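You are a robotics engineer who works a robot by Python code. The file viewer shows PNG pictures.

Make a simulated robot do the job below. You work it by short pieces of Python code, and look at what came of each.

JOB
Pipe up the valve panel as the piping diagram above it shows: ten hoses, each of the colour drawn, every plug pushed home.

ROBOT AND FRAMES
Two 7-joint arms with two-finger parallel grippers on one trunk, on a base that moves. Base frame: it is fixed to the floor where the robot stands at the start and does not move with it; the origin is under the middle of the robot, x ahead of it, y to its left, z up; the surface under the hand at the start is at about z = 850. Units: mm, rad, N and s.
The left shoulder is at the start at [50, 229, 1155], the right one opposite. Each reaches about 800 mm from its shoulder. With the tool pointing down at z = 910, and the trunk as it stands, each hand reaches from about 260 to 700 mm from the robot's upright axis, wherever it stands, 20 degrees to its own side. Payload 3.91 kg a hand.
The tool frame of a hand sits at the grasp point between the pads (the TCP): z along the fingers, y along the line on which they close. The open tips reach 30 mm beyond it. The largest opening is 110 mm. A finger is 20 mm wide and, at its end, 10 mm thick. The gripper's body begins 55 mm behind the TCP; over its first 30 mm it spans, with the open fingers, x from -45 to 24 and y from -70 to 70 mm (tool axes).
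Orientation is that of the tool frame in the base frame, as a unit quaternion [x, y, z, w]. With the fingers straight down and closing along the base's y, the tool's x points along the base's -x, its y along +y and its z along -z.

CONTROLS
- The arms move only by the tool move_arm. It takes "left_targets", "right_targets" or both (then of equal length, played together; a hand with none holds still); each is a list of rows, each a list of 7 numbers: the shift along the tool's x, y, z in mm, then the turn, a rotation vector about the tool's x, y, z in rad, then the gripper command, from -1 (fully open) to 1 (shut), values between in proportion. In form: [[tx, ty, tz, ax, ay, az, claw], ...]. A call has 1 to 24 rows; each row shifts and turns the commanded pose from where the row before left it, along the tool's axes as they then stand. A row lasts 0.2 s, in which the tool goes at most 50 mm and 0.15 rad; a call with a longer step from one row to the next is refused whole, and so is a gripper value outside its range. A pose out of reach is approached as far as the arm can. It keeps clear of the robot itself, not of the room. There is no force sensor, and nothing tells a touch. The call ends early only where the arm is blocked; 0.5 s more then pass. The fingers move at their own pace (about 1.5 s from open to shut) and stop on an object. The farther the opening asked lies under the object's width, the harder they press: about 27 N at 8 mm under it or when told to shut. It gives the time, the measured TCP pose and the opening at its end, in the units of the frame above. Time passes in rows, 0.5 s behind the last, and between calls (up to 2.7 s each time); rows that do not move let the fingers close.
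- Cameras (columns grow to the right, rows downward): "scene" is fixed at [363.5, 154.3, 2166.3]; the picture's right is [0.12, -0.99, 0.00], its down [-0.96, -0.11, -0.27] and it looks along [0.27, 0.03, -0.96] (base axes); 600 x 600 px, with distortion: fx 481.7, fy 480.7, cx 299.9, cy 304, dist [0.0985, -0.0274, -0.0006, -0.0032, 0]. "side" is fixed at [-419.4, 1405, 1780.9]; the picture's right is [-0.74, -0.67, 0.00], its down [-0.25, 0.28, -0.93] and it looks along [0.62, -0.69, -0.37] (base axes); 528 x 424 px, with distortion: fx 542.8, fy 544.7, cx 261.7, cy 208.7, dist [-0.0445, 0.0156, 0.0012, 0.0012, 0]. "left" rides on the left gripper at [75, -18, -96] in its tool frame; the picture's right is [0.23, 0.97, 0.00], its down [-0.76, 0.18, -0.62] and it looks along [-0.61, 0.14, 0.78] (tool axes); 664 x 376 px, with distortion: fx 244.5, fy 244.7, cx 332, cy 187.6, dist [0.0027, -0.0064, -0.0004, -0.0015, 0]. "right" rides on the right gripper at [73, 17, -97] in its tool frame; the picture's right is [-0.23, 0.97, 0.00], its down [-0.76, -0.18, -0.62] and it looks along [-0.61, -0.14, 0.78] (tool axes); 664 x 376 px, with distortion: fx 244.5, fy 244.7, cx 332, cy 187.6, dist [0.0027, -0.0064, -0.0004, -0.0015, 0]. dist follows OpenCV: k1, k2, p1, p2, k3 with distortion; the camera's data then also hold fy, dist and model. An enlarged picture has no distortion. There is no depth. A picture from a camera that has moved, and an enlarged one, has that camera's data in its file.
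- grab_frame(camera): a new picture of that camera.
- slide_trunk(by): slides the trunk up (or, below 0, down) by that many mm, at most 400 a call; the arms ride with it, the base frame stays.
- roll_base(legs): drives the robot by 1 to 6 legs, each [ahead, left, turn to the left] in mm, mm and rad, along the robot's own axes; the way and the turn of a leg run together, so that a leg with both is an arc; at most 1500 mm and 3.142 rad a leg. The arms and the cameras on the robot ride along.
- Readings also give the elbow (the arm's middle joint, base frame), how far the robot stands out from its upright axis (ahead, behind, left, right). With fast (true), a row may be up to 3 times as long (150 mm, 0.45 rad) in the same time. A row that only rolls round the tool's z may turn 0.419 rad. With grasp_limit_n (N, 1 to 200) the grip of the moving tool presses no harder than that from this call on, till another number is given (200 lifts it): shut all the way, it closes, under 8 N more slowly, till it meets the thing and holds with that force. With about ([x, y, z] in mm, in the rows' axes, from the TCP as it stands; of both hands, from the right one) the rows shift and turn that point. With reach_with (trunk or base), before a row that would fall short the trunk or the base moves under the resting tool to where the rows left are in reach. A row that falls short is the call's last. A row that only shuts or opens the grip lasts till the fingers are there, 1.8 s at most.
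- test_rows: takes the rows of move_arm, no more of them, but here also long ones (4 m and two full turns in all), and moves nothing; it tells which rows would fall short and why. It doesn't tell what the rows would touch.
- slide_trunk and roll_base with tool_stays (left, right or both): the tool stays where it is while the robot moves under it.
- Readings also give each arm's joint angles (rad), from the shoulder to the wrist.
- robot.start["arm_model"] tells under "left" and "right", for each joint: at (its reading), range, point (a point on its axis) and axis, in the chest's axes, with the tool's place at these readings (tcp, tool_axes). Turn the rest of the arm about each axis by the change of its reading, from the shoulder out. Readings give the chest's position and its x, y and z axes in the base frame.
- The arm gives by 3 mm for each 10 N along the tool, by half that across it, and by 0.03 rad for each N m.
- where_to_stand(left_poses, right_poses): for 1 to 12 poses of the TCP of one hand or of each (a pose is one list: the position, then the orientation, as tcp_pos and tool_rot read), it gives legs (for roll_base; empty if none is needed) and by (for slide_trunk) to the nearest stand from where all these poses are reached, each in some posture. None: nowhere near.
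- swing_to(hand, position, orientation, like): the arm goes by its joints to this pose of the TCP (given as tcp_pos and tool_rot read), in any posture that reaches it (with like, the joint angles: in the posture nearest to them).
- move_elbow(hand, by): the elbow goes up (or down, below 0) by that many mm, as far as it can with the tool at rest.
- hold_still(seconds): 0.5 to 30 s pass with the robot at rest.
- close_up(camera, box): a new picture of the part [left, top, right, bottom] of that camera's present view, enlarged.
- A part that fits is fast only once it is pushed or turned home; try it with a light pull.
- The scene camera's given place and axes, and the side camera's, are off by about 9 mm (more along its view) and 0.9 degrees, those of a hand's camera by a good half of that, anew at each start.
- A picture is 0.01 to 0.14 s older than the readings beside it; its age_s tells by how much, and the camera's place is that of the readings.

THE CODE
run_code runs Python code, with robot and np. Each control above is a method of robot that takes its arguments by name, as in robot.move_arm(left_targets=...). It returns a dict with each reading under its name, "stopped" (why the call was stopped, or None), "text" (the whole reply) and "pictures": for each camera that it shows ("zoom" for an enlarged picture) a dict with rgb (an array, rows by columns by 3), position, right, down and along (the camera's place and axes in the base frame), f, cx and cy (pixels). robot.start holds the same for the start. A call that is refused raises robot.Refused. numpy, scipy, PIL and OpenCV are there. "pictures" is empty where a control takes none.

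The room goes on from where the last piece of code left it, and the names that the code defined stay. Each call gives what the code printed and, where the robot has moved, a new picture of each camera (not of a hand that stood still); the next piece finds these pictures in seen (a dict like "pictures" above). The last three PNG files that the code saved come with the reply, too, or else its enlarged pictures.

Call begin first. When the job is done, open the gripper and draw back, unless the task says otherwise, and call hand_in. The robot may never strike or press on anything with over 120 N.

Request:
begin()

```text
The code runs in /workdir/runs/start0.
time_s: 0.0
left_tcp_pos: [415.3, 286.1, 998.9]
left_tool_rot: [0.0, 1.0, 0.001, 0.0]
left_width: 109.9
left_joint angles: [-0.679, 2.295, 0.532, 1.967, 2.005, -1.131, 0.723]
left_elbow: [198.7, 456.4, 1310.3]
right_tcp_pos: [409.0, -79.5, 999.2]
right_tool_rot: [0.0, 1.0, 0.0, 0.0]
right_width: 110.0
right_joint angles: [1.337, 0.471, -1.185, 1.887, -1.689, 1.895, -1.785]
right_elbow: [330.9, -354.4, 1095.8]
trunk travel left (down, up): [-375.0, 128.0]
robot x, y, heading: [1.4, -1.7, 0.001]
stands out: [464.0, 295.0, 529.0, 418.0]
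chest position: [-0.2, -0.1, 1154.2]
chest axes: [[1.0, 0.0, 0.0], [0.0, 1.0, 0.0], [0.0, 0.0, 1.0]]
at 0 s; pictures: scene, right, left, side
```

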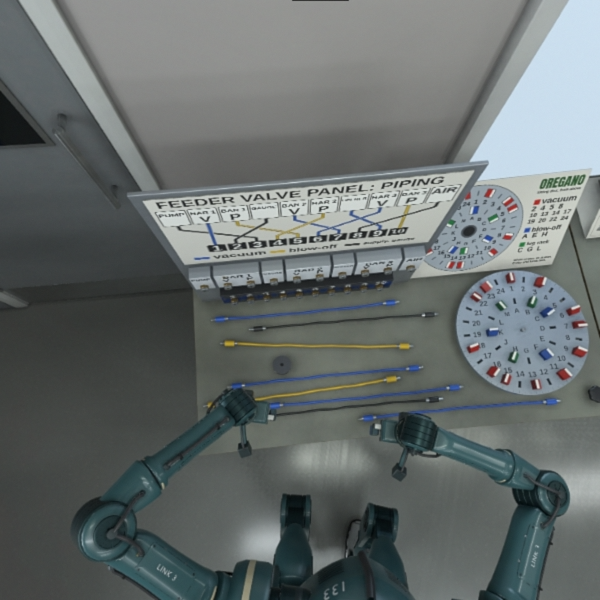

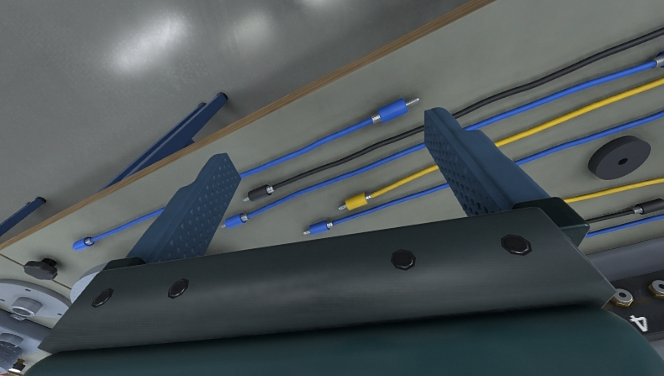

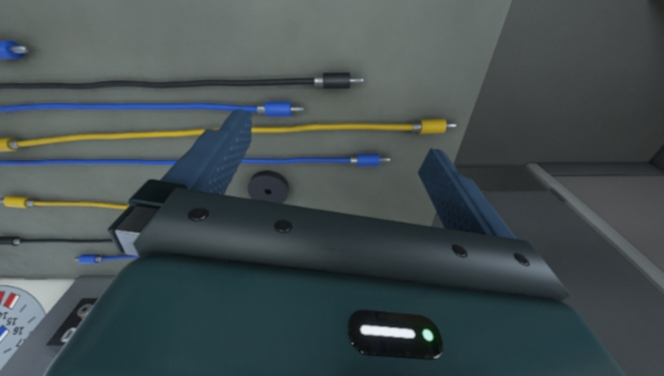

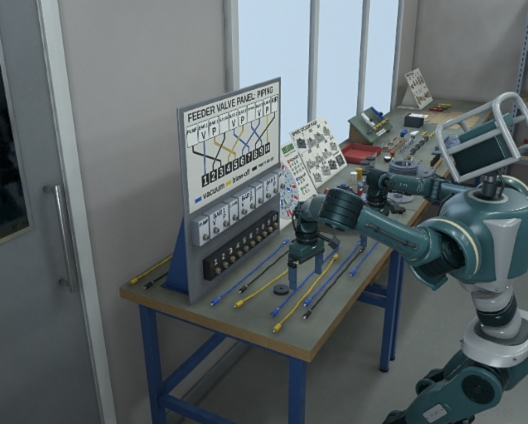

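```python
from PIL import Image
import cv2, json
print(robot.start.keys())
print(robot.start['arm_model'])
r=robot.close_up(camera='scene',box=[120,150,500,330]); 
z=r['pictures']['zoom']; print({k:v for k,v in z.items() if k!='rgb'}, z['rgb'].shape)
Image.fromarray(z['rgb']).save('a.png')
r=robot.close_up(camera='side',box=[170,70,300,310]); 
z=r['pictures']['zoom']; Image.fromarray(z['rgb']).save('b.png')
r=robot.close_up(camera='scene',box=[180,280,580,460]); 
z=r['pictures']['zoom']; Image.fromarray(z['rgb']).save('c.png')
print({k:v for k,v in robot.start['pictures']['scene'].items() if k!='rgb'})
```

```text
dict_keys(['stopped', 'text', 'time_s', 'left_tcp_pos', 'left_tool_rot', 'left_width', 'left_joint angles', 'left_elbow', 'right_tcp_pos', 'right_tool_rot', 'right_width', 'right_joint angles', 'right_elbow', 'trunk travel left (down, up)', 'robot x, y, heading', 'stands out', 'chest position', 'chest axes', 'pictures', 'arm_model'])
{'left': {'at': [-0.67858, 2.29458, 0.53198, 1.96681, 2.00521, -1.13185, 0.72326], 'range': [[-1.15192, 2.96706], [-0.40143, 2.56563], [-2.56563, 2.56563], [0.03491, 2.51327], [-2.86234, 2.86234], [-2.00713, 2.00713], [-3.00197, 3.00197]], 'point': [[50.0, 164.6, 0.0], [50.0, 229.0, 0.0], [88.7, 298.7, 47.9], [197.0, 454.6, 154.9], [276.9, 408.3, 121.7], [415.4, 286.1, 35.0], [415.4, 286.2, -20.0]], 'axis': [[0.0, -1.0, 0.0], [0.7785, 0.0, -0.6277], [-0.4156, -0.7493, -0.5155], [-0.0106, 0.5707, -0.8211], [-0.6788, 0.5989, 0.425], [-0.6616, -0.7498, -0.0001], [-0.0001, -0.0001, 1.0]], 'slides': [False, False, False, False, False, False, False], 'tcp': [415.4, 286.2, -155.0], 'tool_axes': [[-1.0, -0.0002, -0.0001], [-0.0002, 1.0, 0.0001], [0.0001, 0.0001, -1.0]]}, 'right': {'at': [1.33745, 0.47037, -1.18543, 1.886, -1.69, 1.89578,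 -1.78582], 'range': [[-1.15192, 2.96706], [-0.40143, 2.56563], [-2.56563, 2.56563], [0.03491, 2.51327], [-2.86234, 2.86234], [-2.00713, 2.00713], [-3.00197, 3.00197]], 'point': [[50.0, -164.6, 0.0], [50.0, -229.0, 0.0], [130.7, -271.2, -19.2], [328.8, -353.0, -58.5], [367.7, -267.6, -30.1], [409.0, -78.7, 35.0], [409.0, -78.7, -20.0]], 'axis': [[0.0, -1.0, 0.0], [-0.2312, 0.0, -0.9729], [0.8672, -0.4533, -0.2061], [0.0485, -0.335, 0.941], [0.2023, 0.9258, 0.3192], [-0.9769, 0.2135, 0.0], [0.0, -0.0001, -1.0]], 'slides': [False, False, False, False, False, False, False], 'tcp': [409.0, -78.7, -155.0], 'tool_axes': [[-1.0, 0.0002, 0.0], [0.0002, 1.0, -0.0001], [0.0, -0.0001, -1.0]]}}
{'position': array([ 363.5,  154.3, 2166.3]), 'right': array([ 0.1191, -0.9929,  0.    ]), 'down': array([-0.9551, -0.1145, -0.2732]), 'along': array([ 0.2712,  0.0325, -0.962 ]), 'f': 771.3, 'cx': 283.3, 'cy': 401.3, 'age_s': 0.115} (600, 600, 3)
{'position': array([ 363.5,  154.3, 2166.3]), 'right': array([ 0.1191, -0.9929,  0.    ]), 'down': array([-0.9551, -0.1145, -0.2732]), 'along': array([ 0.2712,  0.0325, -0.962 ]), 'f': 481.7, 'cx': 299.9, 'cy': 304.0, 'fy': 480.7, 'dist': array([ 0.0985, -0.0274, -0.0006, -0.0032,  0.    ]), 'model': 'radial', 'age_s': 0.115}
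at 0 s; pictures: a.png, b.png, c.png
```

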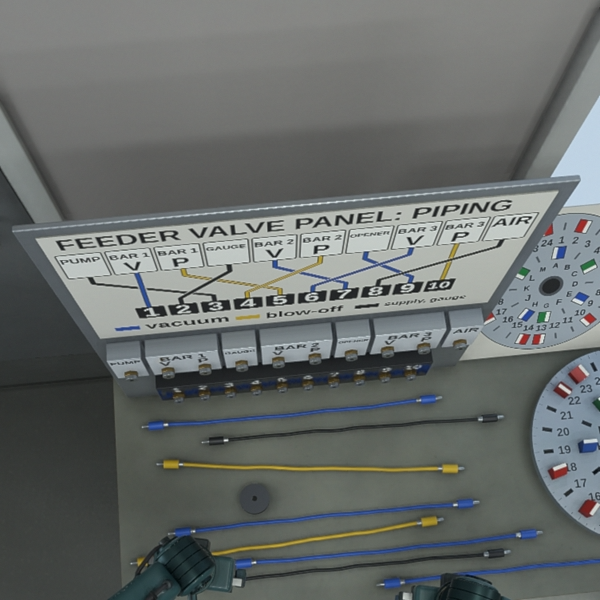

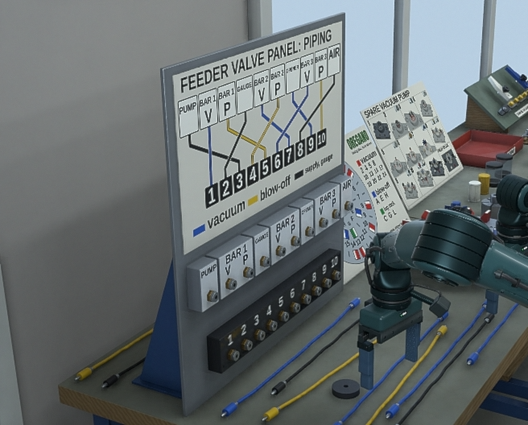

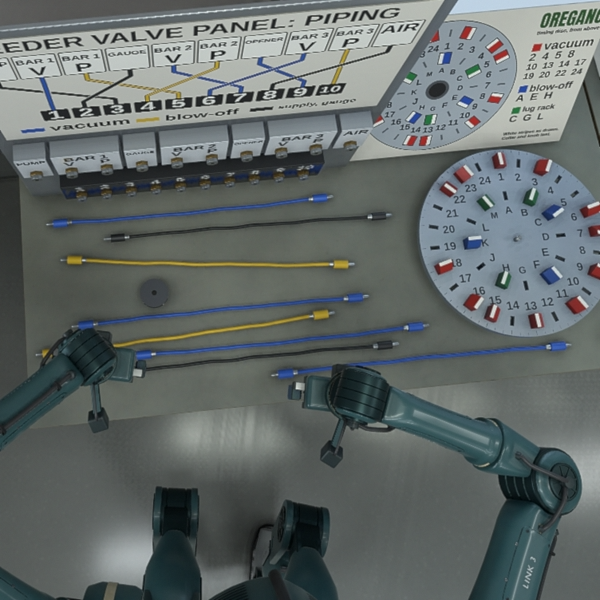

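```python
def zoom(cam,box,name=None):
    r=robot.close_up(camera=cam,box=box); z=r['pictures']['zoom']
    if name: Image.fromarray(z['rgb']).save(name)
    return z
z=zoom('side',[180,80,290,215],'a.png')
z=zoom('scene',[150,180,320,300],'b.png')
z=zoom('side',[105,230,235,330],'c.png')
```

```text
at 0 s; pictures: a.png, b.png, c.png
```

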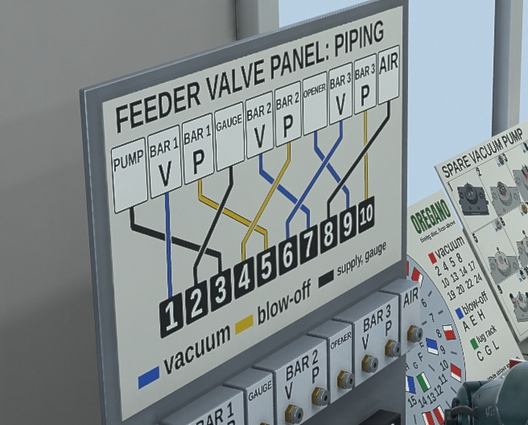

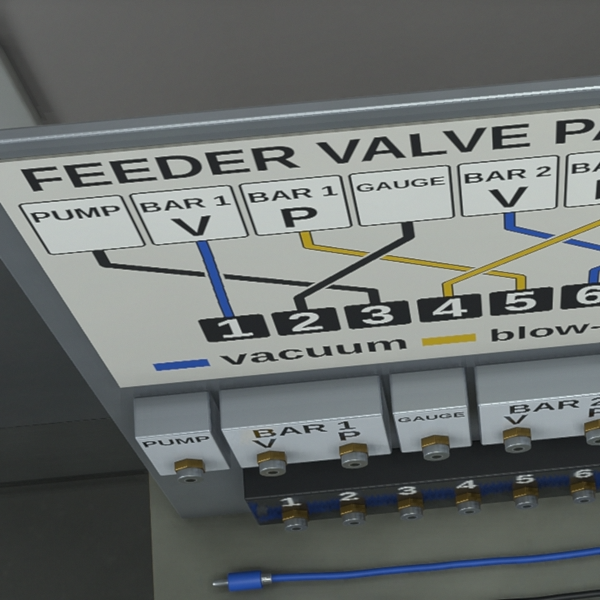

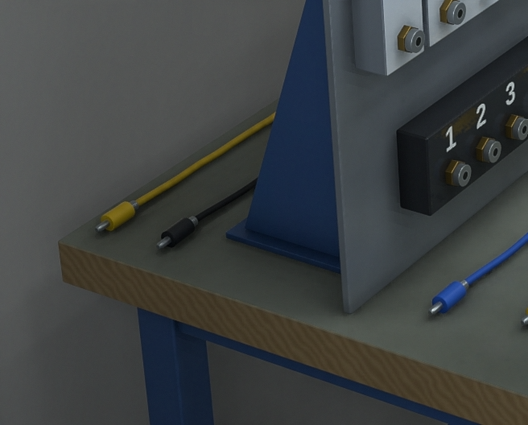

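```python
import time
from scipy.spatial.transform import Rotation as Rot
np.set_printoptions(precision=2,suppress=True,linewidth=150)
def Rc(p):
    R=np.stack([p['right'],p['down'],p['along']],1).astype(float)
    U,S,Vt=np.linalg.svd(R); return U@Vt
def Kof(p): return np.array([[p['f'],0,p['cx']],[0,p.get('fy',p['f']),p['cy']],[0,0,1.]])
def ray(p,u,v):
    d=p.get('dist',None)
    xy=cv2.undistortPoints(np.array([[[u,v]]],float),Kof(p),np.array(d,float) if d is not None else None)[0,0]
    w=Rc(p)@np.array([xy[0],xy[1],1.]); return np.array(p['position'],float),w/np.linalg.norm(w)
def proj(p,P):
    P=np.atleast_2d(P).astype(float)
    c=(P-p['position'])@Rc(p)
    d=p.get('dist',None)
    return cv2.projectPoints(c,np.zeros(3),np.zeros(3),Kof(p),np.array(d,float) if d is not None else None)[0][:,0]
def tri(rays):
    A=np.zeros((3,3));b=np.zeros(3)
    for o,d in rays:
        M=np.eye(3)-np.outer(d,d);A+=M;b+=M@o
    P=np.linalg.solve(A,b)
    return P,[np.linalg.norm(np.cross(P-o,d)) for o,d in rays]
def onz(p,u,v,z):
    o,d=ray(p,u,v); return o+d*(z-o[2])/d[2]
zA=zoom('side',[185,170,290,305],'a.png')
zB=zoom('scene',[180,220,320,360],'b.png')
zC=zoom('scene',[310,220,450,360],'c.png')
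```

```text
at 0 s; pictures: a.png, b.png, c.png
```

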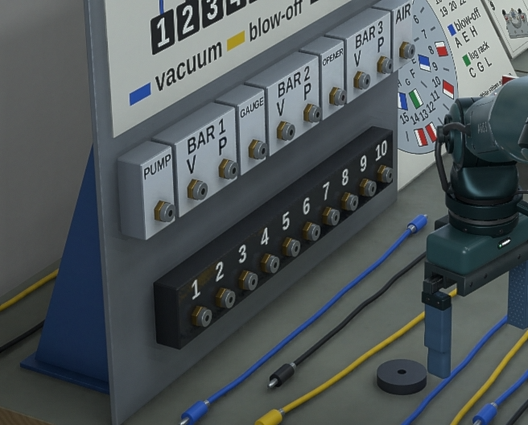

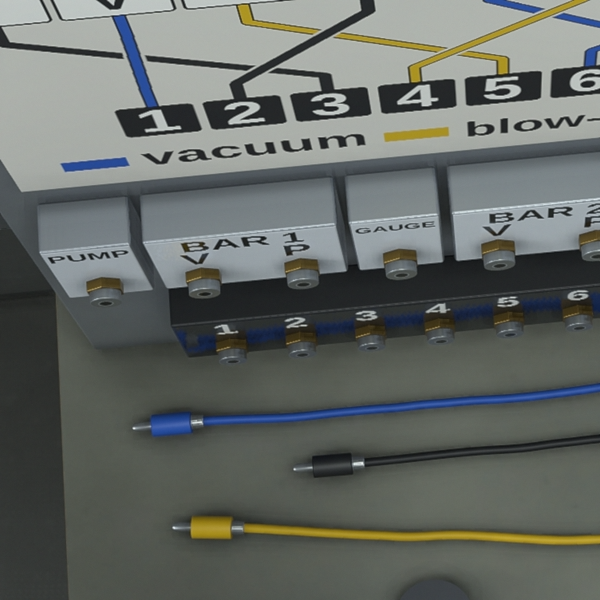

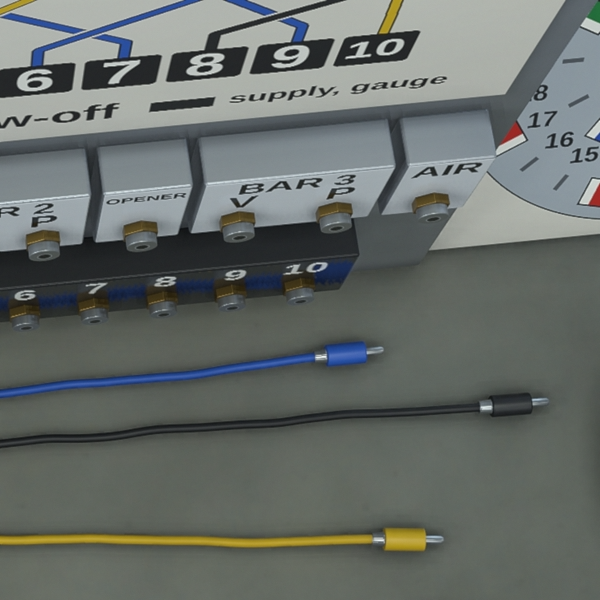

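```python
upS=[(169,213),(202,190),(232,169),(261,150),(289,131),(315,113),(341,96),(366,80),(388,65),(411,50)]
loS=[(207,317),(230,299),(252,282),(274,264),(295,247),(315,232),(334,216),(353,202),(372,188),(389,175)]
upT=[(zB,106,301),(zB,206,294),(zB,304,285),(zB,402,275),(zB,500,266),(zC,45,257),(zC,142,247),(zC,238,238),(zC,337,229),(zC,433,218)]
loT=[(zB,233,360),(zB,302,354),(zB,372,347),(zB,441,340),(zB,510,334),(zB,578,328),(zC,95,320),(zC,164,314),(zC,232,307),(zC,300,301)]
for S,T in((upS,upT),(loS,loT)):
    for s,t in zip(S,T):
        print(tri([ray(zA,*s),ray(*t)]))
    print()
print('plug blue R',tri([ray(zA,420,221),ray(zC,347,353)]))
print('plug blk L',tri([ray(zA,284,372),ray(zB,332,465)]))
print('plug blue L',tri([ray(zA,196,412),ray(zB,170,424)]))
sc=robot.start['pictures']['scene']; sd=robot.start['pictures']['side']
print('panel top L',tri([ray(sc,128,192),ray(sd,178,109)]),'R',tri([ray(sc,488,161),ray(sd,281,77)]))
for nm,(u,v) in dict(backL=(120,288),frontL=(310,354)).items(): print(nm,onz(sd,u,v,850))
for u,v in [(196,455),(193,300),(600,417),(282,365),(523,330)]: print(u,v,onz(sc,u,v,850))
for u,v in [(133,283),(148,286),(167,277),(161,289),(190,307)]: print(u,v,onz(sd,u,v,857))
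```

```text
(array([ 680.88,  420.48, 1092.49]), [np.float64(9.624572133367305), np.float64(9.624572133367316)])
(array([ 691.17,  366.74, 1095.19]), [np.float64(10.33055020085282), np.float64(10.330550200852905)])
(array([ 702.41,  314.33, 1097.23]), [np.float64(10.768786577651355), np.float64(10.768786577651388)])
(array([ 714.01,  261.77, 1098.24]), [np.float64(10.585175105923042), np.float64(10.585175105922843)])
(array([ 724.81,  209.18, 1100.44]), [np.float64(10.588896155798249), np.float64(10.588896155798485)])
(array([ 735.94,  156.88, 1102.39]), [np.float64(10.922296067380643), np.float64(10.922296067380884)])
(array([ 746.61,  104.66, 1104.55]), [np.float64(10.22926566243355), np.float64(10.229265662433228)])
(array([ 756.6 ,   53.03, 1106.72]), [np.float64(9.519273982487976), np.float64(9.51927398248785)])
(array([ 768.52,    0.44, 1107.41]), [np.float64(10.218451130283905), np.float64(10.218451130283746)])
(array([ 779.1 ,  -51.19, 1109.9 ]), [np.float64(9.038620300792418), np.float64(9.038620300792319)])

(array([690.65, 368.65, 957.87]), [np.float64(8.28030799999679), np.float64(8.28030799999684)])
(array([699.44, 327.48, 958.86]), [np.float64(8.597688336345087), np.float64(8.597688336344987)])
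(array([709.07, 285.82, 959.03]), [np.float64(8.816202782781005), np.float64(8.816202782780826)])
(array([717.67, 244.33, 961.66]), [np.float64(8.717596291340834), np.float64(8.71759629134063)])
(array([725.97, 203.06, 963.95]), [np.float64(8.92527737085992), np.float64(8.925277370859966)])
(array([734.45, 162.37, 964.75]), [np.float64(8.913182433383636), np.float64(8.913182433383678)])
(array([744.1 , 120.71, 966.67]), [np.float64(9.0370102644964), np.float64(9.037010264496475)])
(array([752.66,  79.39, 967.29]), [np.float64(8.982384773592116), np.float64(8.982384773592024)])
(array([760.86,  38.41, 968.9 ]), [np.float64(8.221002401567825), np.float64(8.221002401567782)])
(array([769.57,  -2.16, 969.56]), [np.float64(8.441062245782577), np.float64(8.441062245782739)])

plug blue R (array([759.86, -45.52, 898.58]), [np.float64(5.933044995364564), np.float64(5.933044995364639)])
plug blk L (array([647.14, 306.52, 886.06]), [np.float64(6.526383755259816), np.float64(6.526383755259887)])
plug blue L (array([662.97, 414.71, 880.89]), [np.float64(7.050640555488535), np.float64(7.050640555488609)])
panel top L (array([ 716.62,  474.56, 1477.85]), [np.float64(11.688247221033114), np.float64(11.688247221033276)]) R (array([ 825.73,  -81.1 , 1494.88]), [np.float64(9.389761571074407), np.float64(9.389761571074132)])
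backL [1007.8   545.65  850.  ]
frontL [314.46 397.82 850.  ]
196 455 [300.73 415.57 850.  ]
193 300 [710.3  500.35 850.  ]
600 417 [ 524.78 -609.25  850.  ]
282 365 [556.1  226.66 850.  ]
523 330 [ 733.66 -420.74  850.  ]
133 283 [992.64 502.64 857.  ]
148 286 [938.3  480.24 857.  ]
167 277 [939.74 397.76 857.  ]
161 289 [890.04 462.87 857.  ]
190 307 [733.97 470.32 857.  ]
at 0 s; pictures: none, as the robot has not moved
```

```python
ref0=zoom('scene',[170,240,600,470]); refpuck=zoom('scene',[232,315,332,415])
ST=dict(robot.start)
GR={'left':-1.,'right':-1.}
def upd(r):
    for k,v in r.items():
        if k not in('pictures',): ST[k]=v
    if r.get('stopped'): print('STOPPED:',r['stopped'])
    return r
def pose(h): return np.array(ST[h+'_tcp_pos'],float),Rot.from_quat(ST[h+'_tool_rot']).as_matrix()
def w2c(w): return float(np.clip(1-w/55.,-1,1))
def mkrows(p,R,wps,g,step=30,astep=0.1):
    rows=[]
    for (p1,R1) in wps:
        p1=np.array(p1,float); rv=Rot.from_matrix(R.T@R1).as_rotvec()
        n=max(1,int(np.ceil(max(np.linalg.norm(p1-p)/step,np.linalg.norm(rv)/astep))))
        dp=(p1-p)/n; dR=Rot.from_rotvec(rv/n).as_matrix()
        for i in range(n):
            rows.append(list(map(float,list(R.T@dp)+list(rv/n)+[g]))); R=R@dR
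        p=p1
    return rows
def play(h,rows,**kw):
    for i in range(0,len(rows),24):
        r=upd(robot.move_arm(**{h+'_targets':rows[i:i+24]},**kw))
        if r.get('stopped'): print(r['text'][:600]); break
    return r
def go(h,p=None,R=None,g=None,step=30,astep=0.1,via=(),**kw):
    p0,R0=pose(h)
    if g is not None: GR[h]=g
    p=p0 if p is None else np.array(p,float); R=R0 if R is None else R
    r=play(h,mkrows(p0,R0,list(via)+[(p,R)],GR[h],step,astep),**kw)
    p1,R1=pose(h); e=np.linalg.norm(p1-p); ea=Rot.from_matrix(R.T@R1).magnitude()
    if e>3 or ea>0.03: print('OFF',h,p1-p,round(ea,3))
    return r
def toolR(yaw,tilt,roll=0):
    # yaw: heading in which the tool leans; tilt from straight down
    c,s=np.cos(tilt),np.sin(tilt)
    R=np.array([[-c,0,s],[0,1,0],[-s,0,-c]])
    return Rot.from_euler('z',yaw).as_matrix()@R@Rot.from_euler('z',roll).as_matrix()
r=upd(robot.roll_base(legs=[[82,50,0.207]]))
print(r['text'])
```

```text
time_s: 1.5
left_tcp_pos: [424.2, 425.5, 999.8]
left_tool_rot: [-0.106, 0.994, 0.0, 0.0]
left_width: 109.9
left_joint angles: [-0.679, 2.295, 0.532, 1.967, 2.005, -1.131, 0.723]
left_elbow: [175.5, 543.7, 1308.5]
right_tcp_pos: [492.9, 67.7, 999.5]
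right_tool_rot: [-0.105, 0.995, 0.0, -0.001]
right_width: 110.0
right_joint angles: [1.337, 0.471, -1.185, 1.887, -1.689, 1.895, -1.785]
right_elbow: [471.1, -220.1, 1098.2]
trunk travel left (down, up): [-375.0, 128.0]
robot x, y, heading: [75.4, 61.4, 0.211]
stands out: [464.0, 295.0, 530.0, 418.0]
chest position: [76.9, 59.2, 1154.8]
chest axes: [[0.978, 0.2085, -0.0003], [-0.2085, 0.978, -0.0003], [0.0002, 0.0004, 1.0]]
at 1 s; pictures: scene, right, left, side, 011_zoom.png, 012_zoom.png
```

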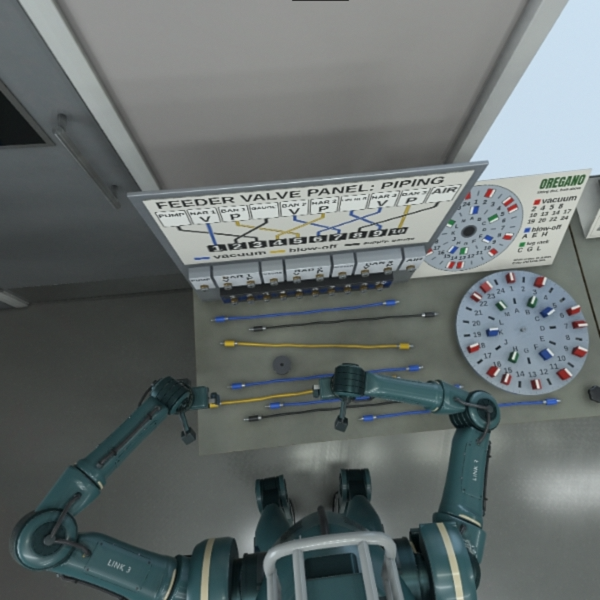

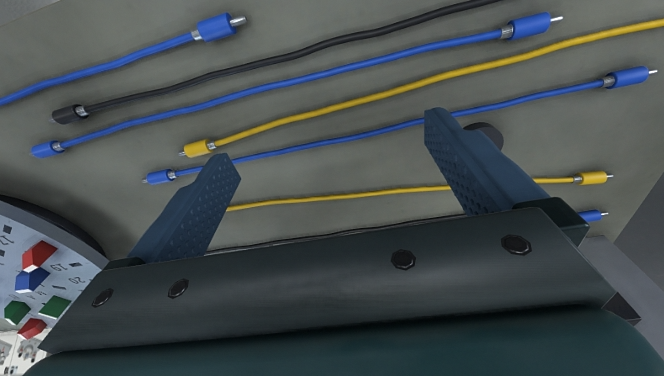

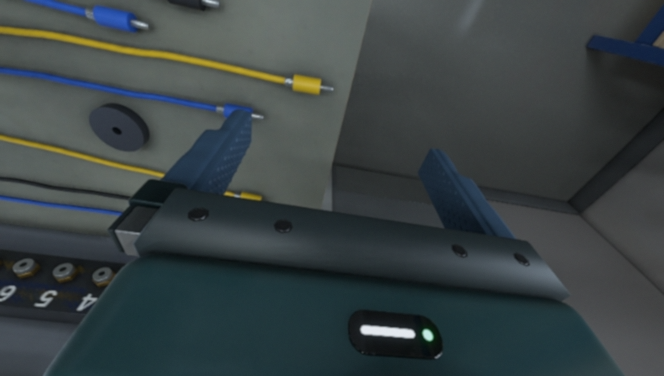

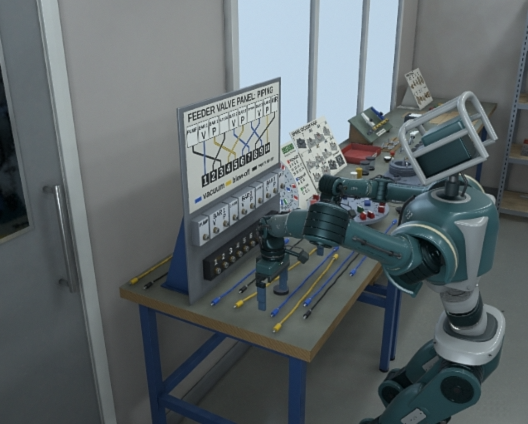

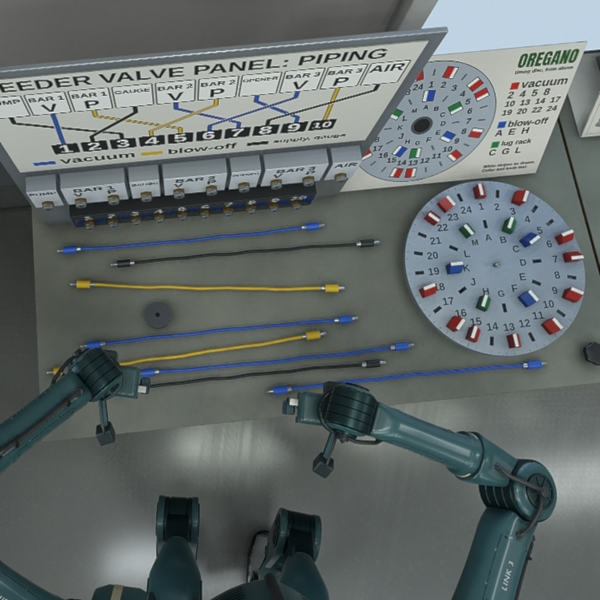

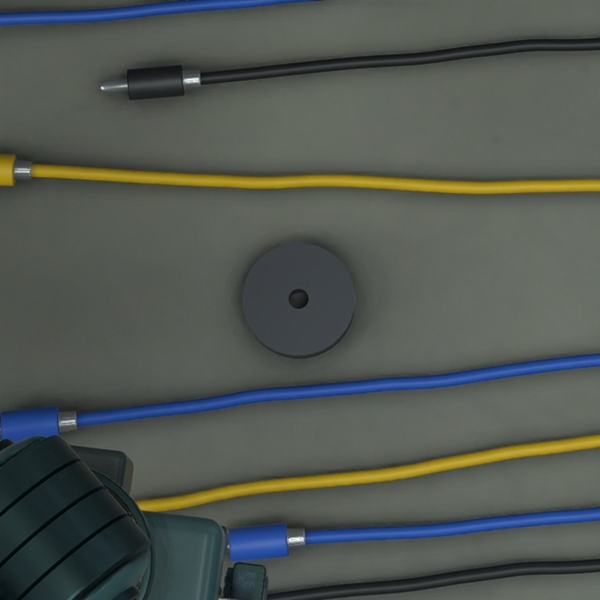

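```python
WO=np.array([730.,183,0]); WY=0.206
def Rz(a): return Rot.from_euler('z',a).as_matrix()
def B(q): return WO+Rz(WY)@np.array(q,float)
def W(p): return Rz(WY).T@(np.array(p,float)-WO)
def TR(yawdeg,tiltdeg,roll=0): return toolR(WY+np.radians(yawdeg),np.radians(tiltdeg),np.radians(roll))
def info(h):
    p,R=pose(h); print(h,'W',W(p),'j',np.array(ST[h+'_joint angles']),'w',ST[h+'_width'],'elb',W(ST[h+'_elbow']))
go('right',B([-150,-110,1070]),TR(0,55)); info('right')
go('left',B([-150,130,1070]),TR(0,55)); info('left')
```

```text
right W [-149.61 -110.23 1071.8 ] j [ 1.52  0.71 -1.42  2.15 -2.49  1.53 -1.75] w 110.0 elb [-366.8  -404.02 1142.2 ]
left W [-151.44  130.33 1070.5 ] j [-0.99  2.57  1.01  2.14  0.84 -1.17  1.81] w 109.9 elb [-385.36  396.41 1296.  ]
at 6 s; pictures: scene, right, left, side
```

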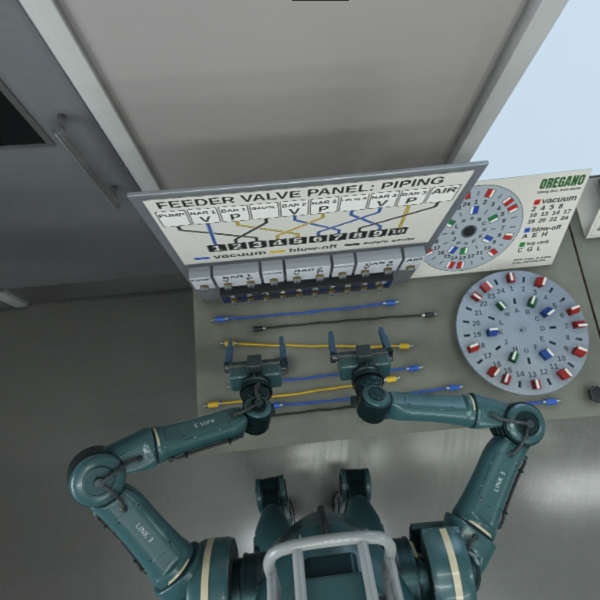

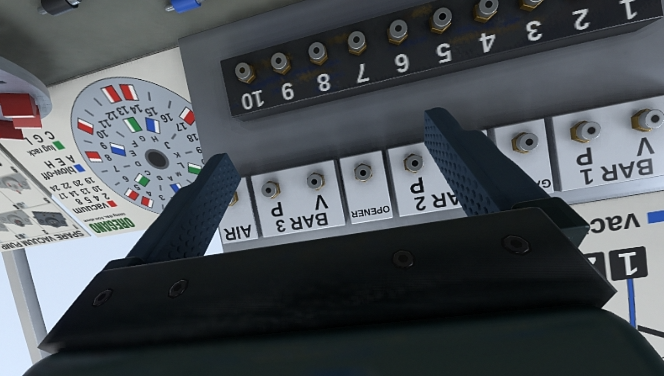

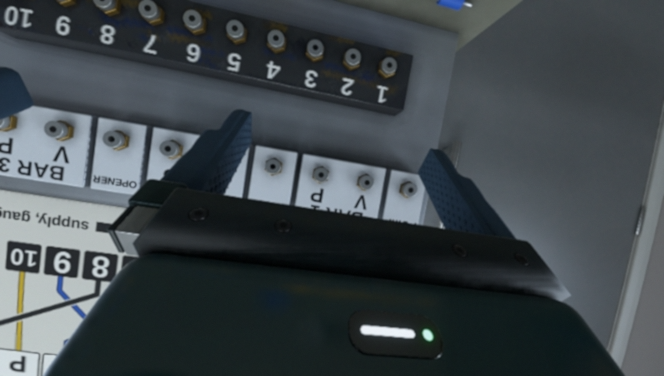

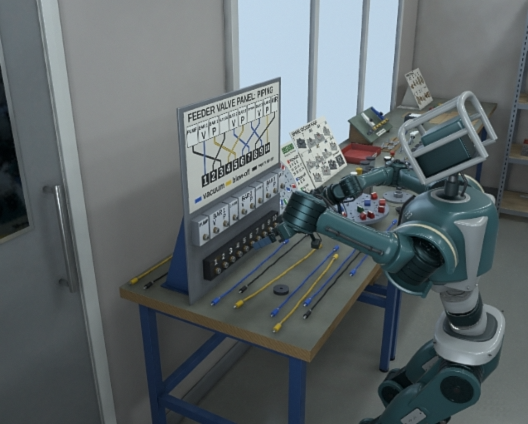

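```python
z1=zoom('right',[330,140,440,202],'a.png'); print({k:v for k,v in z1.items() if k!='rgb'})
z2=zoom('left',[250,20,420,116],'b.png')
print({k:v for k,v in seen['right'].items() if k!='rgb'})
p,R=pose('right'); print(R.T@(seen['right']['position']-p), R.T@Rc(seen['right']))
p,R=pose('left'); print(R.T@(seen['left']['position']-p), R.T@Rc(seen['left']))
r=upd(robot.move_elbow(hand='left',by=-170)); info('left')
```

```text
{'position': array([ 483.3,   34.9, 1067.9]), 'right': array([-0.08,  0.98,  0.19]), 'down': array([-0.04, -0.19,  0.98]), 'along': array([1.  , 0.07, 0.05]), 'f': 1473.0, 'cx': 12.0, 'cy': 287.9, 'age_s': 0.018}
{'position': array([ 483.3,   34.9, 1067.9]), 'right': array([-0.08,  0.98,  0.19]), 'down': array([-0.04, -0.19,  0.98]), 'along': array([1.  , 0.07, 0.05]), 'f': 244.5, 'cx': 332.0, 'cy': 187.6, 'fy': 244.7, 'dist': array([ 0.  , -0.01, -0.  , -0.  ,  0.  ]), 'model': 'radial', 'age_s': 0.018}
[ 72.53  16.42 -98.38] [[-0.23 -0.76 -0.61]
 [ 0.97 -0.18 -0.14]
 [ 0.   -0.62  0.78]]
[ 74.94 -18.25 -95.71] [[ 0.23 -0.76 -0.61]
 [ 0.97  0.18  0.14]
 [ 0.   -0.62  0.78]]
left W [-151.14  131.29 1070.1 ] j [-1.13  2.5   1.19  2.14  0.81 -1.27  1.7 ] w 109.9 elb [-375.14  411.13 1255.7 ]
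at 7 s; pictures: scene, side, a.png, b.png
```

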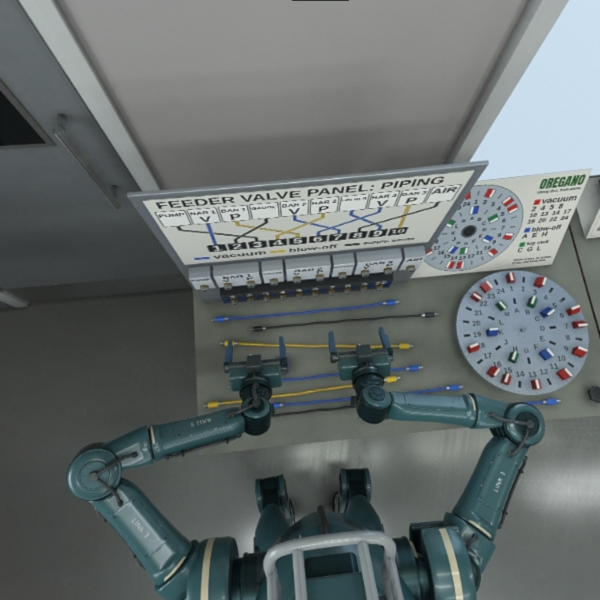

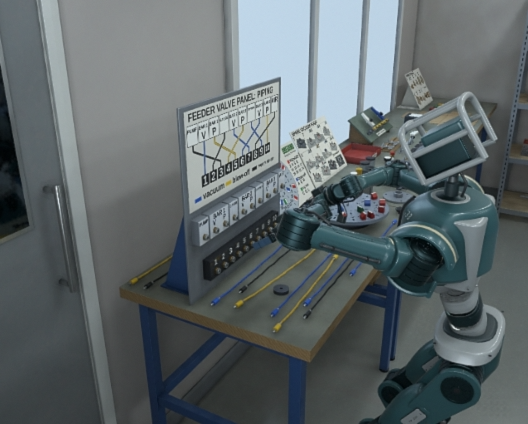

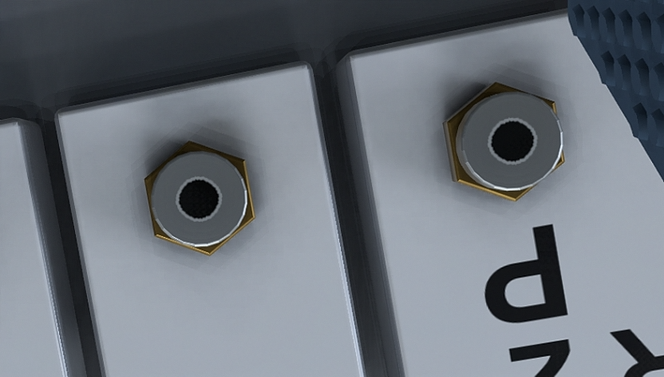

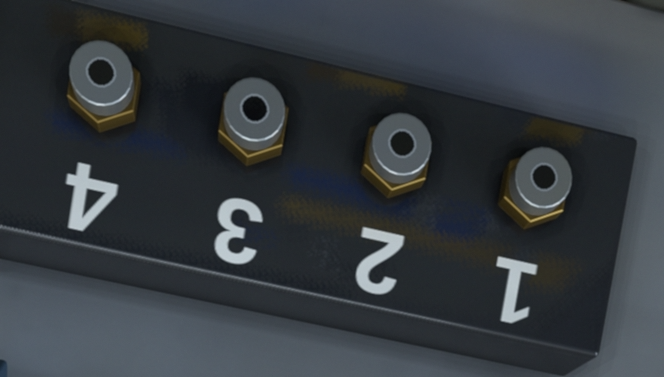

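```python
pr=robot.grab_frame(camera='right')['pictures']['right']; pl=robot.grab_frame(camera='left')['pictures']['left']
for nm,a,b in [('6',(398,28),(191,18)),('5',(443,17),(235,28)),('7',(356,39),(145,9)),('OP',(363,173),(111,139)),('GA',(531,141),(273,165)),('B1P',(591,130),(320,173)),('B3V',(314,181),(52,129))]:
    P,e=tri([ray(pr,*a),ray(pl,*b)]); print(nm,W(P),np.round(e[0],1))
t=time.time(); z=zoom('right',[330,140,440,202]); print(time.time()-t)
np.set_printoptions(precision=4); print(z['right'],z['down'],z['along'],ST['right_tool_rot'],ST['right_joint angles']); np.set_printoptions(precision=2)
```

```text
6 [ 16.76 -29.24 924.55] 1.2
5 [ 13.32  17.37 926.01] 0.2
7 [ 18.27 -75.9  925.03] 2.4
OP [  27.56  -95.57 1070.28] 2.5
GA [   8.86   81.37 1067.82] 4.6
B1P [   3.72  134.32 1067.55] 5.1
B3V [  32.42 -157.94 1070.01] 1.3
0.546959400177002
[-0.0761  0.9793  0.1876] [-0.0369 -0.1908  0.9809] [0.9964 0.0677 0.0507] [-0.092, 0.881, 0.049, 0.461] [1.52, 0.714, -1.421, 2.147, -2.491, 1.524, -1.745]
at 7 s; pictures: 024_zoom.png
```

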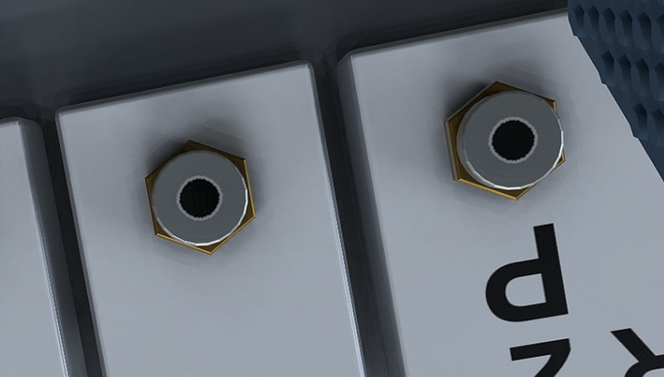

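```python
from scipy.optimize import least_squares
UP=['PUMP','B1V','B1P','GAUGE','B2V','B2P','OPENER','B3V','B3P','AIR']
PORT={}
for i in range(10):
    PORT[i+1]=B([8,(4.5-i)*44-4,932]); PORT[UP[i]]=B([8,(4.5-i)*56-4,1070])
def holes(z,rexp):
    g=cv2.GaussianBlur(cv2.cvtColor(z['rgb'],cv2.COLOR_RGB2GRAY),(0,0),0.8).astype(float)
    out=[]
    for th in (35,50,65):
        m=(g<th).astype(np.uint8)
        cs,hh=cv2.findContours(m,cv2.RETR_CCOMP,cv2.CHAIN_APPROX_NONE)
        for c,h_ in zip(cs,hh[0] if hh is not None else []):
            if h_[3]>=0 or len(c)<12: continue
            A=cv2.contourArea(c)
            if not (0.3*np.pi*rexp**2<A<2.5*np.pi*rexp**2): continue
            (x,y),(a,b),an=cv2.fitEllipse(c)
            if abs(A/(np.pi*a*b/4)-1)>0.06 or min(a,b)/max(a,b)<0.35: continue
            t=np.linspace(0,2*np.pi,32,endpoint=False); ca,sa=np.cos(np.radians(an)),np.sin(np.radians(an))
            X=x+1.85*(a/2*np.cos(t)*ca-b/2*np.sin(t)*sa); Y=y+1.85*(a/2*np.cos(t)*sa+b/2*np.sin(t)*ca)
            if X.min()<0 or Y.min()<0 or X.max()>g.shape[1]-1 or Y.max()>g.shape[0]-1: continue
            v=g[np.round(Y).astype(int),np.round(X).astype(int)]
            if v.min()<th+8 or v.std()>0.13*v.mean(): continue
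            out.append((x,y,max(a,b)/2,abs(th-0.5*v.mean())))
    out.sort(key=lambda o:o[3]); res=[]
    for o in out:
        if all(np.hypot(o[0]-q[0],o[1]-q[1])>rexp for q in res): res.append(o)
    return res
CAM={h:(np.zeros(3),np.zeros(3)) for h in('left','right','scene','side')}
def fix(p,h):
    q=dict(p); R=Rc(p); t,rv=CAM[h]; R2=R@Rot.from_rotvec(rv).as_matrix()
    q['position']=np.array(p['position'])+R@t; q['right'],q['down'],q['along']=R2.T; q['raw']=(np.array(p['position'],float),R); return q
def frame(h): return fix(robot.grab_frame(camera=h)['pictures'][h],h)
def zm(h,box): return fix(zoom(h,[int(round(b)) for b in box]),h)
VIEWS=[]
def scan(h,gate=16,save=None):
    f=frame(h); names=list(PORT); P=np.array([PORT[k] for k in names]); uv=proj(f,P)
    dep=(P-f['position'])@f['along']
    todo=[i for i in range(len(names)) if dep[i]>50 and 12<uv[i,0]<652 and 8<uv[i,1]<250]
    obs={}; vis=f['rgb'].copy()
    while todo:
        i=min(todo,key=lambda i:uv[i,0]); bw,bh=200,113
        l=np.clip(uv[i,0]-25,0,664-bw)
        grp=[j for j in todo if uv[j,0]<max(l+bw-20,uv[i,0]+1) and abs(uv[j,1]-uv[i,1])<60]
        t=np.clip(np.mean([uv[grp,1].min(),uv[grp,1].max()])-bh/2,0,376-bh)
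        z=zm(h,[l,t,l+bw,t+bh]); 
        for x,y,r,_ in holes(z,3.5*z['f']/np.mean(dep[grp])):
            o,d=ray(z,x,y); e=np.linalg.norm(np.cross(P-o,d),axis=1); j=int(np.argmin(e))
            if e[j]<gate and j in grp:
                obs[names[j]]=((x-z['cx'])/z['f'],(y-z['cy'])/z['f'])
                u,v=proj(f,o+d*200)[0]; cv2.circle(vis,(int(u),int(v)),8,(255,0,0),1)
        todo=[j for j in todo if j not in grp]
    V=dict(h=h,p=f['raw'][0],R=f['raw'][1],obs=obs,tcp=pose(h),j=list(ST[h+'_joint angles']))
    if save: Image.fromarray(vis).save(save)
    print(h,len(obs),list(obs)); return V
VIEWS.append(scan('right',save='a.png')); VIEWS.append(scan('left',save='b.png'))
```

```text
right 14 ['B3P', 'B3V', 'OPENER', 9, 10, 8, 7, 6, 'GAUGE', 'B2P', 5, 4, 'B1P', 'B1V']
left 14 ['B3V', 'OPENER', 'B2P', 4, 5, 6, 7, 'B1P', 'GAUGE', 'B1V', 3, 1, 2, 'PUMP']
at 7 s; pictures: a.png, b.png
```

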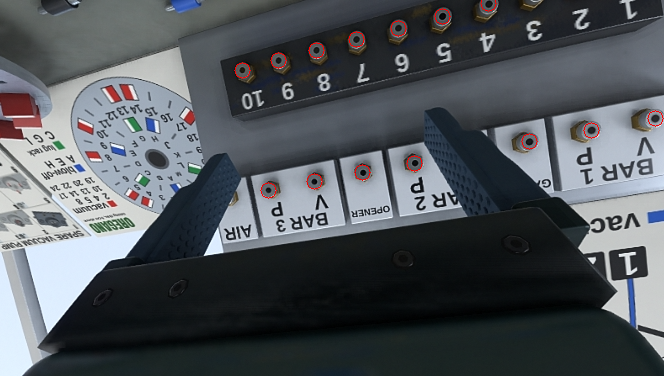

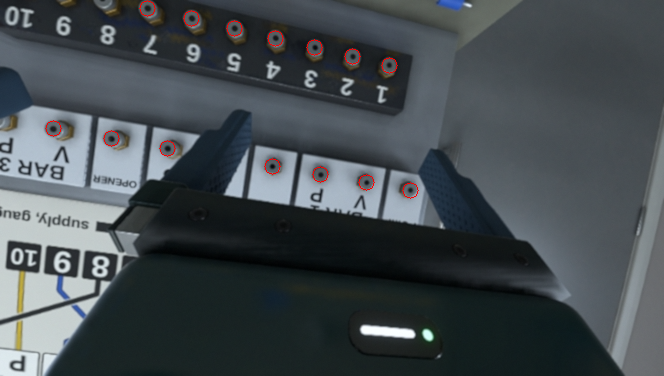

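```python
go('left',B([-300,380,1150]),TR(0,40)); info('left')
try:
    p,R=pose('left')
    r=upd(robot.swing_to(hand='left',position=list(map(float,p)),orientation=list(map(float,Rot.from_matrix(R).as_quat())),like=[1.5,0.6,-1.4,2.1,-2.2,1.6,-1.7])); info('left')
except robot.Refused as e: print('refused',e)
for q,o in [([-100,-170,1010],(0,35,0)),([-90,-40,1000],(25,45,0)),([-100,80,1030],(10,60,25)),([-90,-60,1130],(0,30,0)),([-110,-200,1120],(-10,55,-25)),([-130,-260,1080],(35,55,0))]:
    go('right',B(q),TR(*o)); info('right'); VIEWS.append(scan('right'))
Image.fromarray(frame('side')['rgb']).save('a.png')
```

```text
left W [-299.55  379.8  1152.8 ] j [-0.4   1.48  1.06  2.33  1.52 -1.56  0.67] w 109.9 elb [-612.53  551.55 1138.5 ]
left W [-299.71  381.47 1152.5 ] j [ 0.91  1.8  -0.38  2.32 -1.5   1.29 -2.48] w 109.9 elb [-652.76  547.29 1206.1 ]
right W [-101.32 -170.99 1010.  ] j [ 1.48  0.78 -1.4   1.82 -2.13  1.37 -2.08] w 110.0 elb [-378.2  -417.06 1134.  ]
right 7 [10, 9, 8, 5, 4, 6, 3]
OFF right [ 4.32  1.06 -2.7 ] 0.01
right W [-85.56 -39.84 997.3 ] j [ 1.42  0.56 -1.44  1.74 -2.26  1.09 -2.28] w 110.0 elb [-340.86 -364.48 1112.7 ]
right 8 [9, 8, 4, 6, 7, 5, 2, 1]
OFF right [-3.75  1.35  1.6 ] 0.012
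right W [-103.4    82.08 1031.6 ] j [ 1.38  0.15 -1.43  1.66 -2.76  1.42 -1.37] w 110.0 elb [-308.73 -243.5  1090.  ]
right 12 [7, 8, 9, 10, 6, 5, 4, 3, 2, 'GAUGE', 'B1P', 'PUMP']
right W [ -90.09  -60.04 1132.6 ] j [ 1.71  0.38 -1.31  1.49 -1.95  1.65 -2.09] w 110.0 elb [-321.89 -310.83 1199.2 ]
right 15 ['OPENER', 'B3V', 'AIR', 9, 8, 10, 7, 6, 'GAUGE', 'B2P', 5, 4, 3, 'B1V', 'B1P']
right W [-110.13 -198.98 1118.6 ] j [ 1.69  0.85 -1.46  2.01 -2.35  1.48 -2.26] w 110.0 elb [-393.31 -433.62 1179.3 ]
right 9 ['B3V', 'B3P', 'AIR', 'B2V', 7, 5, 6, 'GAUGE', 4]
OFF right [-1.03 -2.51  1.  ] 0.043
right W [-131.52 -262.24 1081.  ] j [ 2.13  1.28 -2.12  1.96 -1.56  0.55 -3.  ] w 110.0 elb [-517.07 -505.22 1203.4 ]
right 17 ['B3V', 'OPENER', 'B3P', 'AIR', 9, 8, 5, 6, 7, 10, 'B1P', 'B1V', 'PUMP', 3, 2, 4, 1]
at 26 s; pictures: scene, right, left, side, a.png
```

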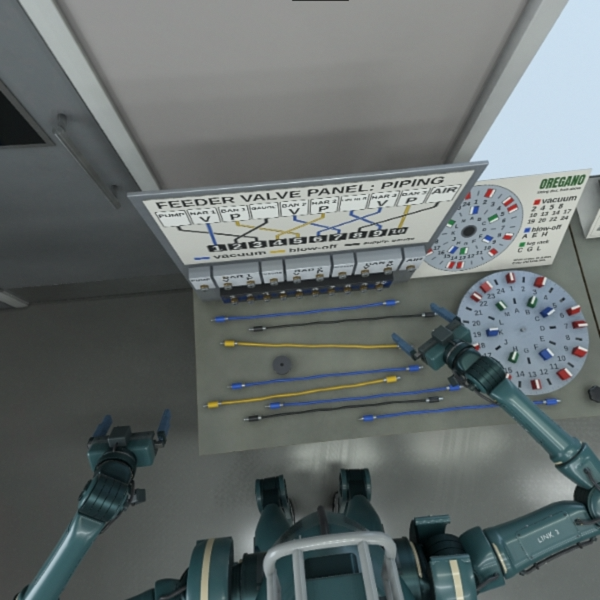

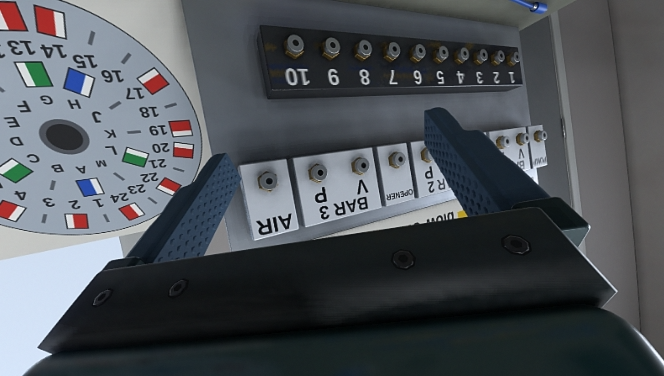

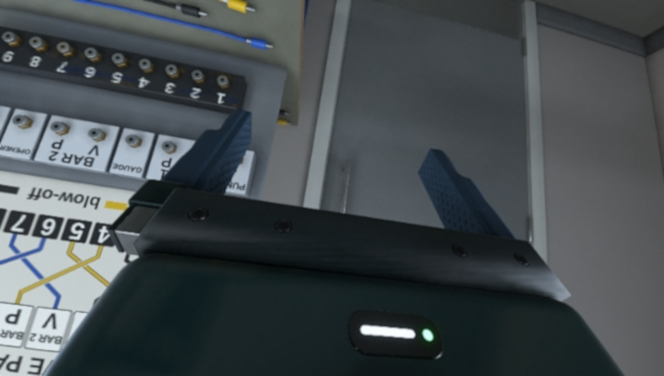

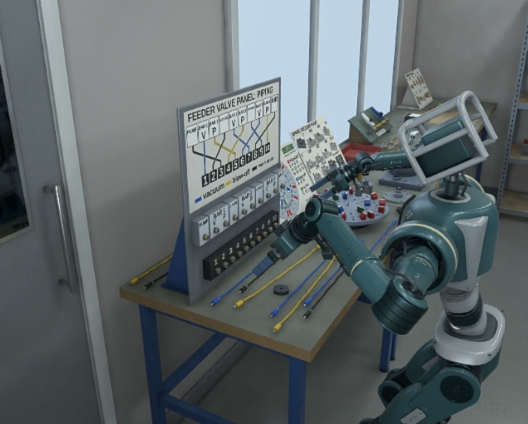

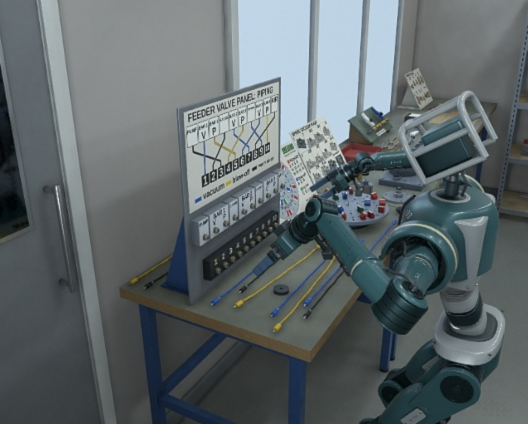

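```python
go('right',B([-220,-330,1120]),TR(0,25)); info('right')
for q,o in [([-130,220,1080],(-15,50,0)),([-100,170,1010],(0,35,0)),([-90,40,1000],(-25,45,0)),([-100,-50,1030],(-10,60,-25)),([-90,60,1130],(0,30,0)),([-110,200,1120],(10,55,25)),([-70,150,1130],(0,25,0))]:
    go('left',B(q),TR(*o)); info('left'); VIEWS.append(scan('left'))
names=list(PORT)
def BA(views,sp=0.6,sr=0.002):
    nv=len(views)
    def res(x,parts=False):
        cam={'left':x[0:6],'right':x[6:12]}; P=x[12:72].reshape(20,3); E=x[72:].reshape(nv,6); out=[]
        for V,e in zip(views,E):
            c=cam[V['h']]; p=V['p']+e[:3]+V['R']@c[:3]; R=V['R']@Rot.from_rotvec(c[3:]/1000).as_matrix()@Rot.from_rotvec(e[3:]/1000).as_matrix()
            idx=[names.index(k) for k in V['obs']]; q=(P[idx]-p)@R
            out.append(((q[:,:2]/q[:,2:]-np.array(list(V['obs'].values())))/0.001).ravel())
        if parts: return out
        return np.concatenate(out+[(E[:,:3]/sp).ravel(),(E[:,3:]/1000/sr).ravel(),x[0:3]/5,x[6:9]/5,x[3:6]/10,x[9:12]/10])
    x0=np.concatenate([np.zeros(12),np.array([PORT[k] for k in names]).ravel(),np.zeros(nv*6)])
    s=least_squares(res,x0,loss='soft_l1',f_scale=2)
    return s.x,res(s.x,True),np.sqrt(np.diag(np.linalg.inv(s.jac.T@s.jac)))
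x,rr,sd_=BA(VIEWS)
print(x[:12],sd_[:12]); print([round(float(np.abs(r).max()),1) for r in rr]); print(x[72:].reshape(-1,6))
for k,P in sorted(zip(names,x[12:72].reshape(20,3)),key=lambda a:(isinstance(a[0],str),-a[1][1])): print(k,W(P))
print(sd_[12:18])
Image.fromarray(frame('side')['rgb']).save('a.png')
```

```text
OFF right [ 6.15 -2.88 -0.6 ] 0.043
right W [-214.57 -334.07 1119.4 ] j [ 2.11  1.31 -1.72  1.98 -1.54  1.5  -2.5 ] w 110.0 elb [-522.64 -511.82 1204.  ]
left W [-129.04  219.43 1079.9 ] j [ 0.99  0.83 -0.68  2.06 -2.29  1.43 -2.52] w 109.9 elb [-424.72  461.33 1048.  ]
left 17 ['B3P', 'OPENER', 'B2P', 'B3V', 10, 7, 5, 6, 8, 9, 'B1V', 'B1P', 3, 4, 2, 1, 'PUMP']
left W [ -99.92  169.11 1011.  ] j [ 1.08  0.55 -0.88  1.79 -2.44  1.67 -2.28] w 109.9 elb [-369.52  389.11 1033.9 ]
left 7 [7, 5, 6, 4, 2, 1, 3]
left W [ -88.48   39.53 1002.4 ] j [ 1.07  0.36 -0.98  1.71 -2.48  1.35 -2.52] w 109.9 elb [-353.36  336.9  1022.8 ]
left 9 [10, 6, 7, 9, 5, 3, 4, 1, 2]
left W [-101.89  -50.53 1027.9 ] j [ 1.24  0.14 -1.32  1.67 -2.87  1.43 -1.48] w 109.9 elb [-324.44  267.01 1062.3 ]
left 11 ['B3P', 'AIR', 'OPENER', 8, 7, 6, 4, 5, 1, 2, 3]
OFF left [-2.93 -0.62  0.6 ] 0.008
left W [ -93.     59.99 1130.6 ] j [ 1.62  0.27 -1.18  1.44 -2.05  1.73 -2.11] w 109.9 elb [-313.34  306.47 1178.9 ]
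left 16 ['B3V', 'B3P', 'OPENER', 6, 7, 9, 8, 'B2V', 'GAUGE', 5, 4, 2, 1, 3, 'B1P', 'PUMP']
left W [-108.53  199.31 1119.6 ] j [ 1.55  0.75 -1.31  1.98 -2.43  1.58 -2.29] w 109.9 elb [-376.69  442.3  1161.  ]
left 8 [5, 6, 4, 'B2V', 'B2P', 'B1P', 'PUMP', 'B1V']
left W [ -70.87  149.76 1129.6 ] j [ 1.61  0.45 -1.16  1.39 -1.96  1.72 -2.31] w 109.9 elb [-328.44  362.75 1180.  ]
left 12 ['OPENER', 'B2P', 'B2V', 6, 7, 5, 4, 'B1P', 'B1V', 3, 2, 1]
[-6.35  9.49 -7.66 -0.54 -2.64 15.11  5.34  1.44  8.3  -2.59 -2.85 -3.99] [0.87 0.91 0.92 2.18 1.69 1.72 0.81 0.9  0.89 2.13 1.68 1.74]
[0.3, 0.2, 0.2, 0.3, 0.2, 0.3, 0.3, 0.3, 0.3, 0.5, 0.3, 0.3, 0.3, 0.2, 0.2]
[[ 0.24  0.39 -0.45  0.51 -0.52  0.  ]
 [ 0.26  0.55  0.04 -0.75  2.06 -1.13]
 [-0.02  0.29  0.07 -0.19  0.17 -0.01]
 [-0.12 -0.54 -0.59  1.33 -0.64  0.51]
 [ 0.01 -0.8   0.33 -0.94  0.04 -0.29]
 [-0.02 -0.2   0.28  0.25  0.06 -0.54]
 [ 0.02  0.34  0.07 -1.33 -0.43  1.55]
 [ 0.01  0.28  0.03  0.25  1.24 -1.35]
 [-0.67  0.47  0.21  0.62 -0.24  0.25]
 [-0.75  0.25  0.5  -0.38 -0.28  0.16]
 [ 0.41 -0.54 -0.77  1.43 -0.33 -0.2 ]
 [-0.85 -1.04  0.73 -0.5  -1.55  0.1 ]
 [ 0.76  0.24 -0.5  -0.19  0.19  0.16]
 [ 0.3   0.32 -0.29  0.5   1.6   1.87]
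 [ 0.23 -0.36  0.26 -0.68 -1.4  -0.6 ]]
1 [  5.05 189.1  934.76]
2 [  5.62 145.22 934.79]
3 [  6.24 101.31 934.79]
4 [  6.84  57.42 934.79]
5 [  7.5   13.49 934.77]
6 [  8.07 -30.43 934.79]
7 [  8.69 -74.35 934.82]
8 [   9.38 -118.29  934.81]
9 [   9.9  -162.22  934.84]
10 [  10.45 -206.12  934.88]
PUMP [   4.37  243.09 1074.48]
B1V [   5.18  187.22 1074.51]
B1P [   5.99  131.31 1074.52]
GAUGE [   6.76   75.4  1074.53]
B2V [   7.55   19.46 1074.54]
B2P [   8.25  -36.43 1074.59]
OPENER [   9.02  -92.29 1074.56]
B3V [   9.8  -148.2  1074.57]
B3P [  10.57 -204.1  1074.6 ]
AIR [  11.38 -260.   1074.61]
[0.84 0.94 0.91 0.89 0.94 0.86]
at 41 s; pictures: scene, right, left, side, a.png
```

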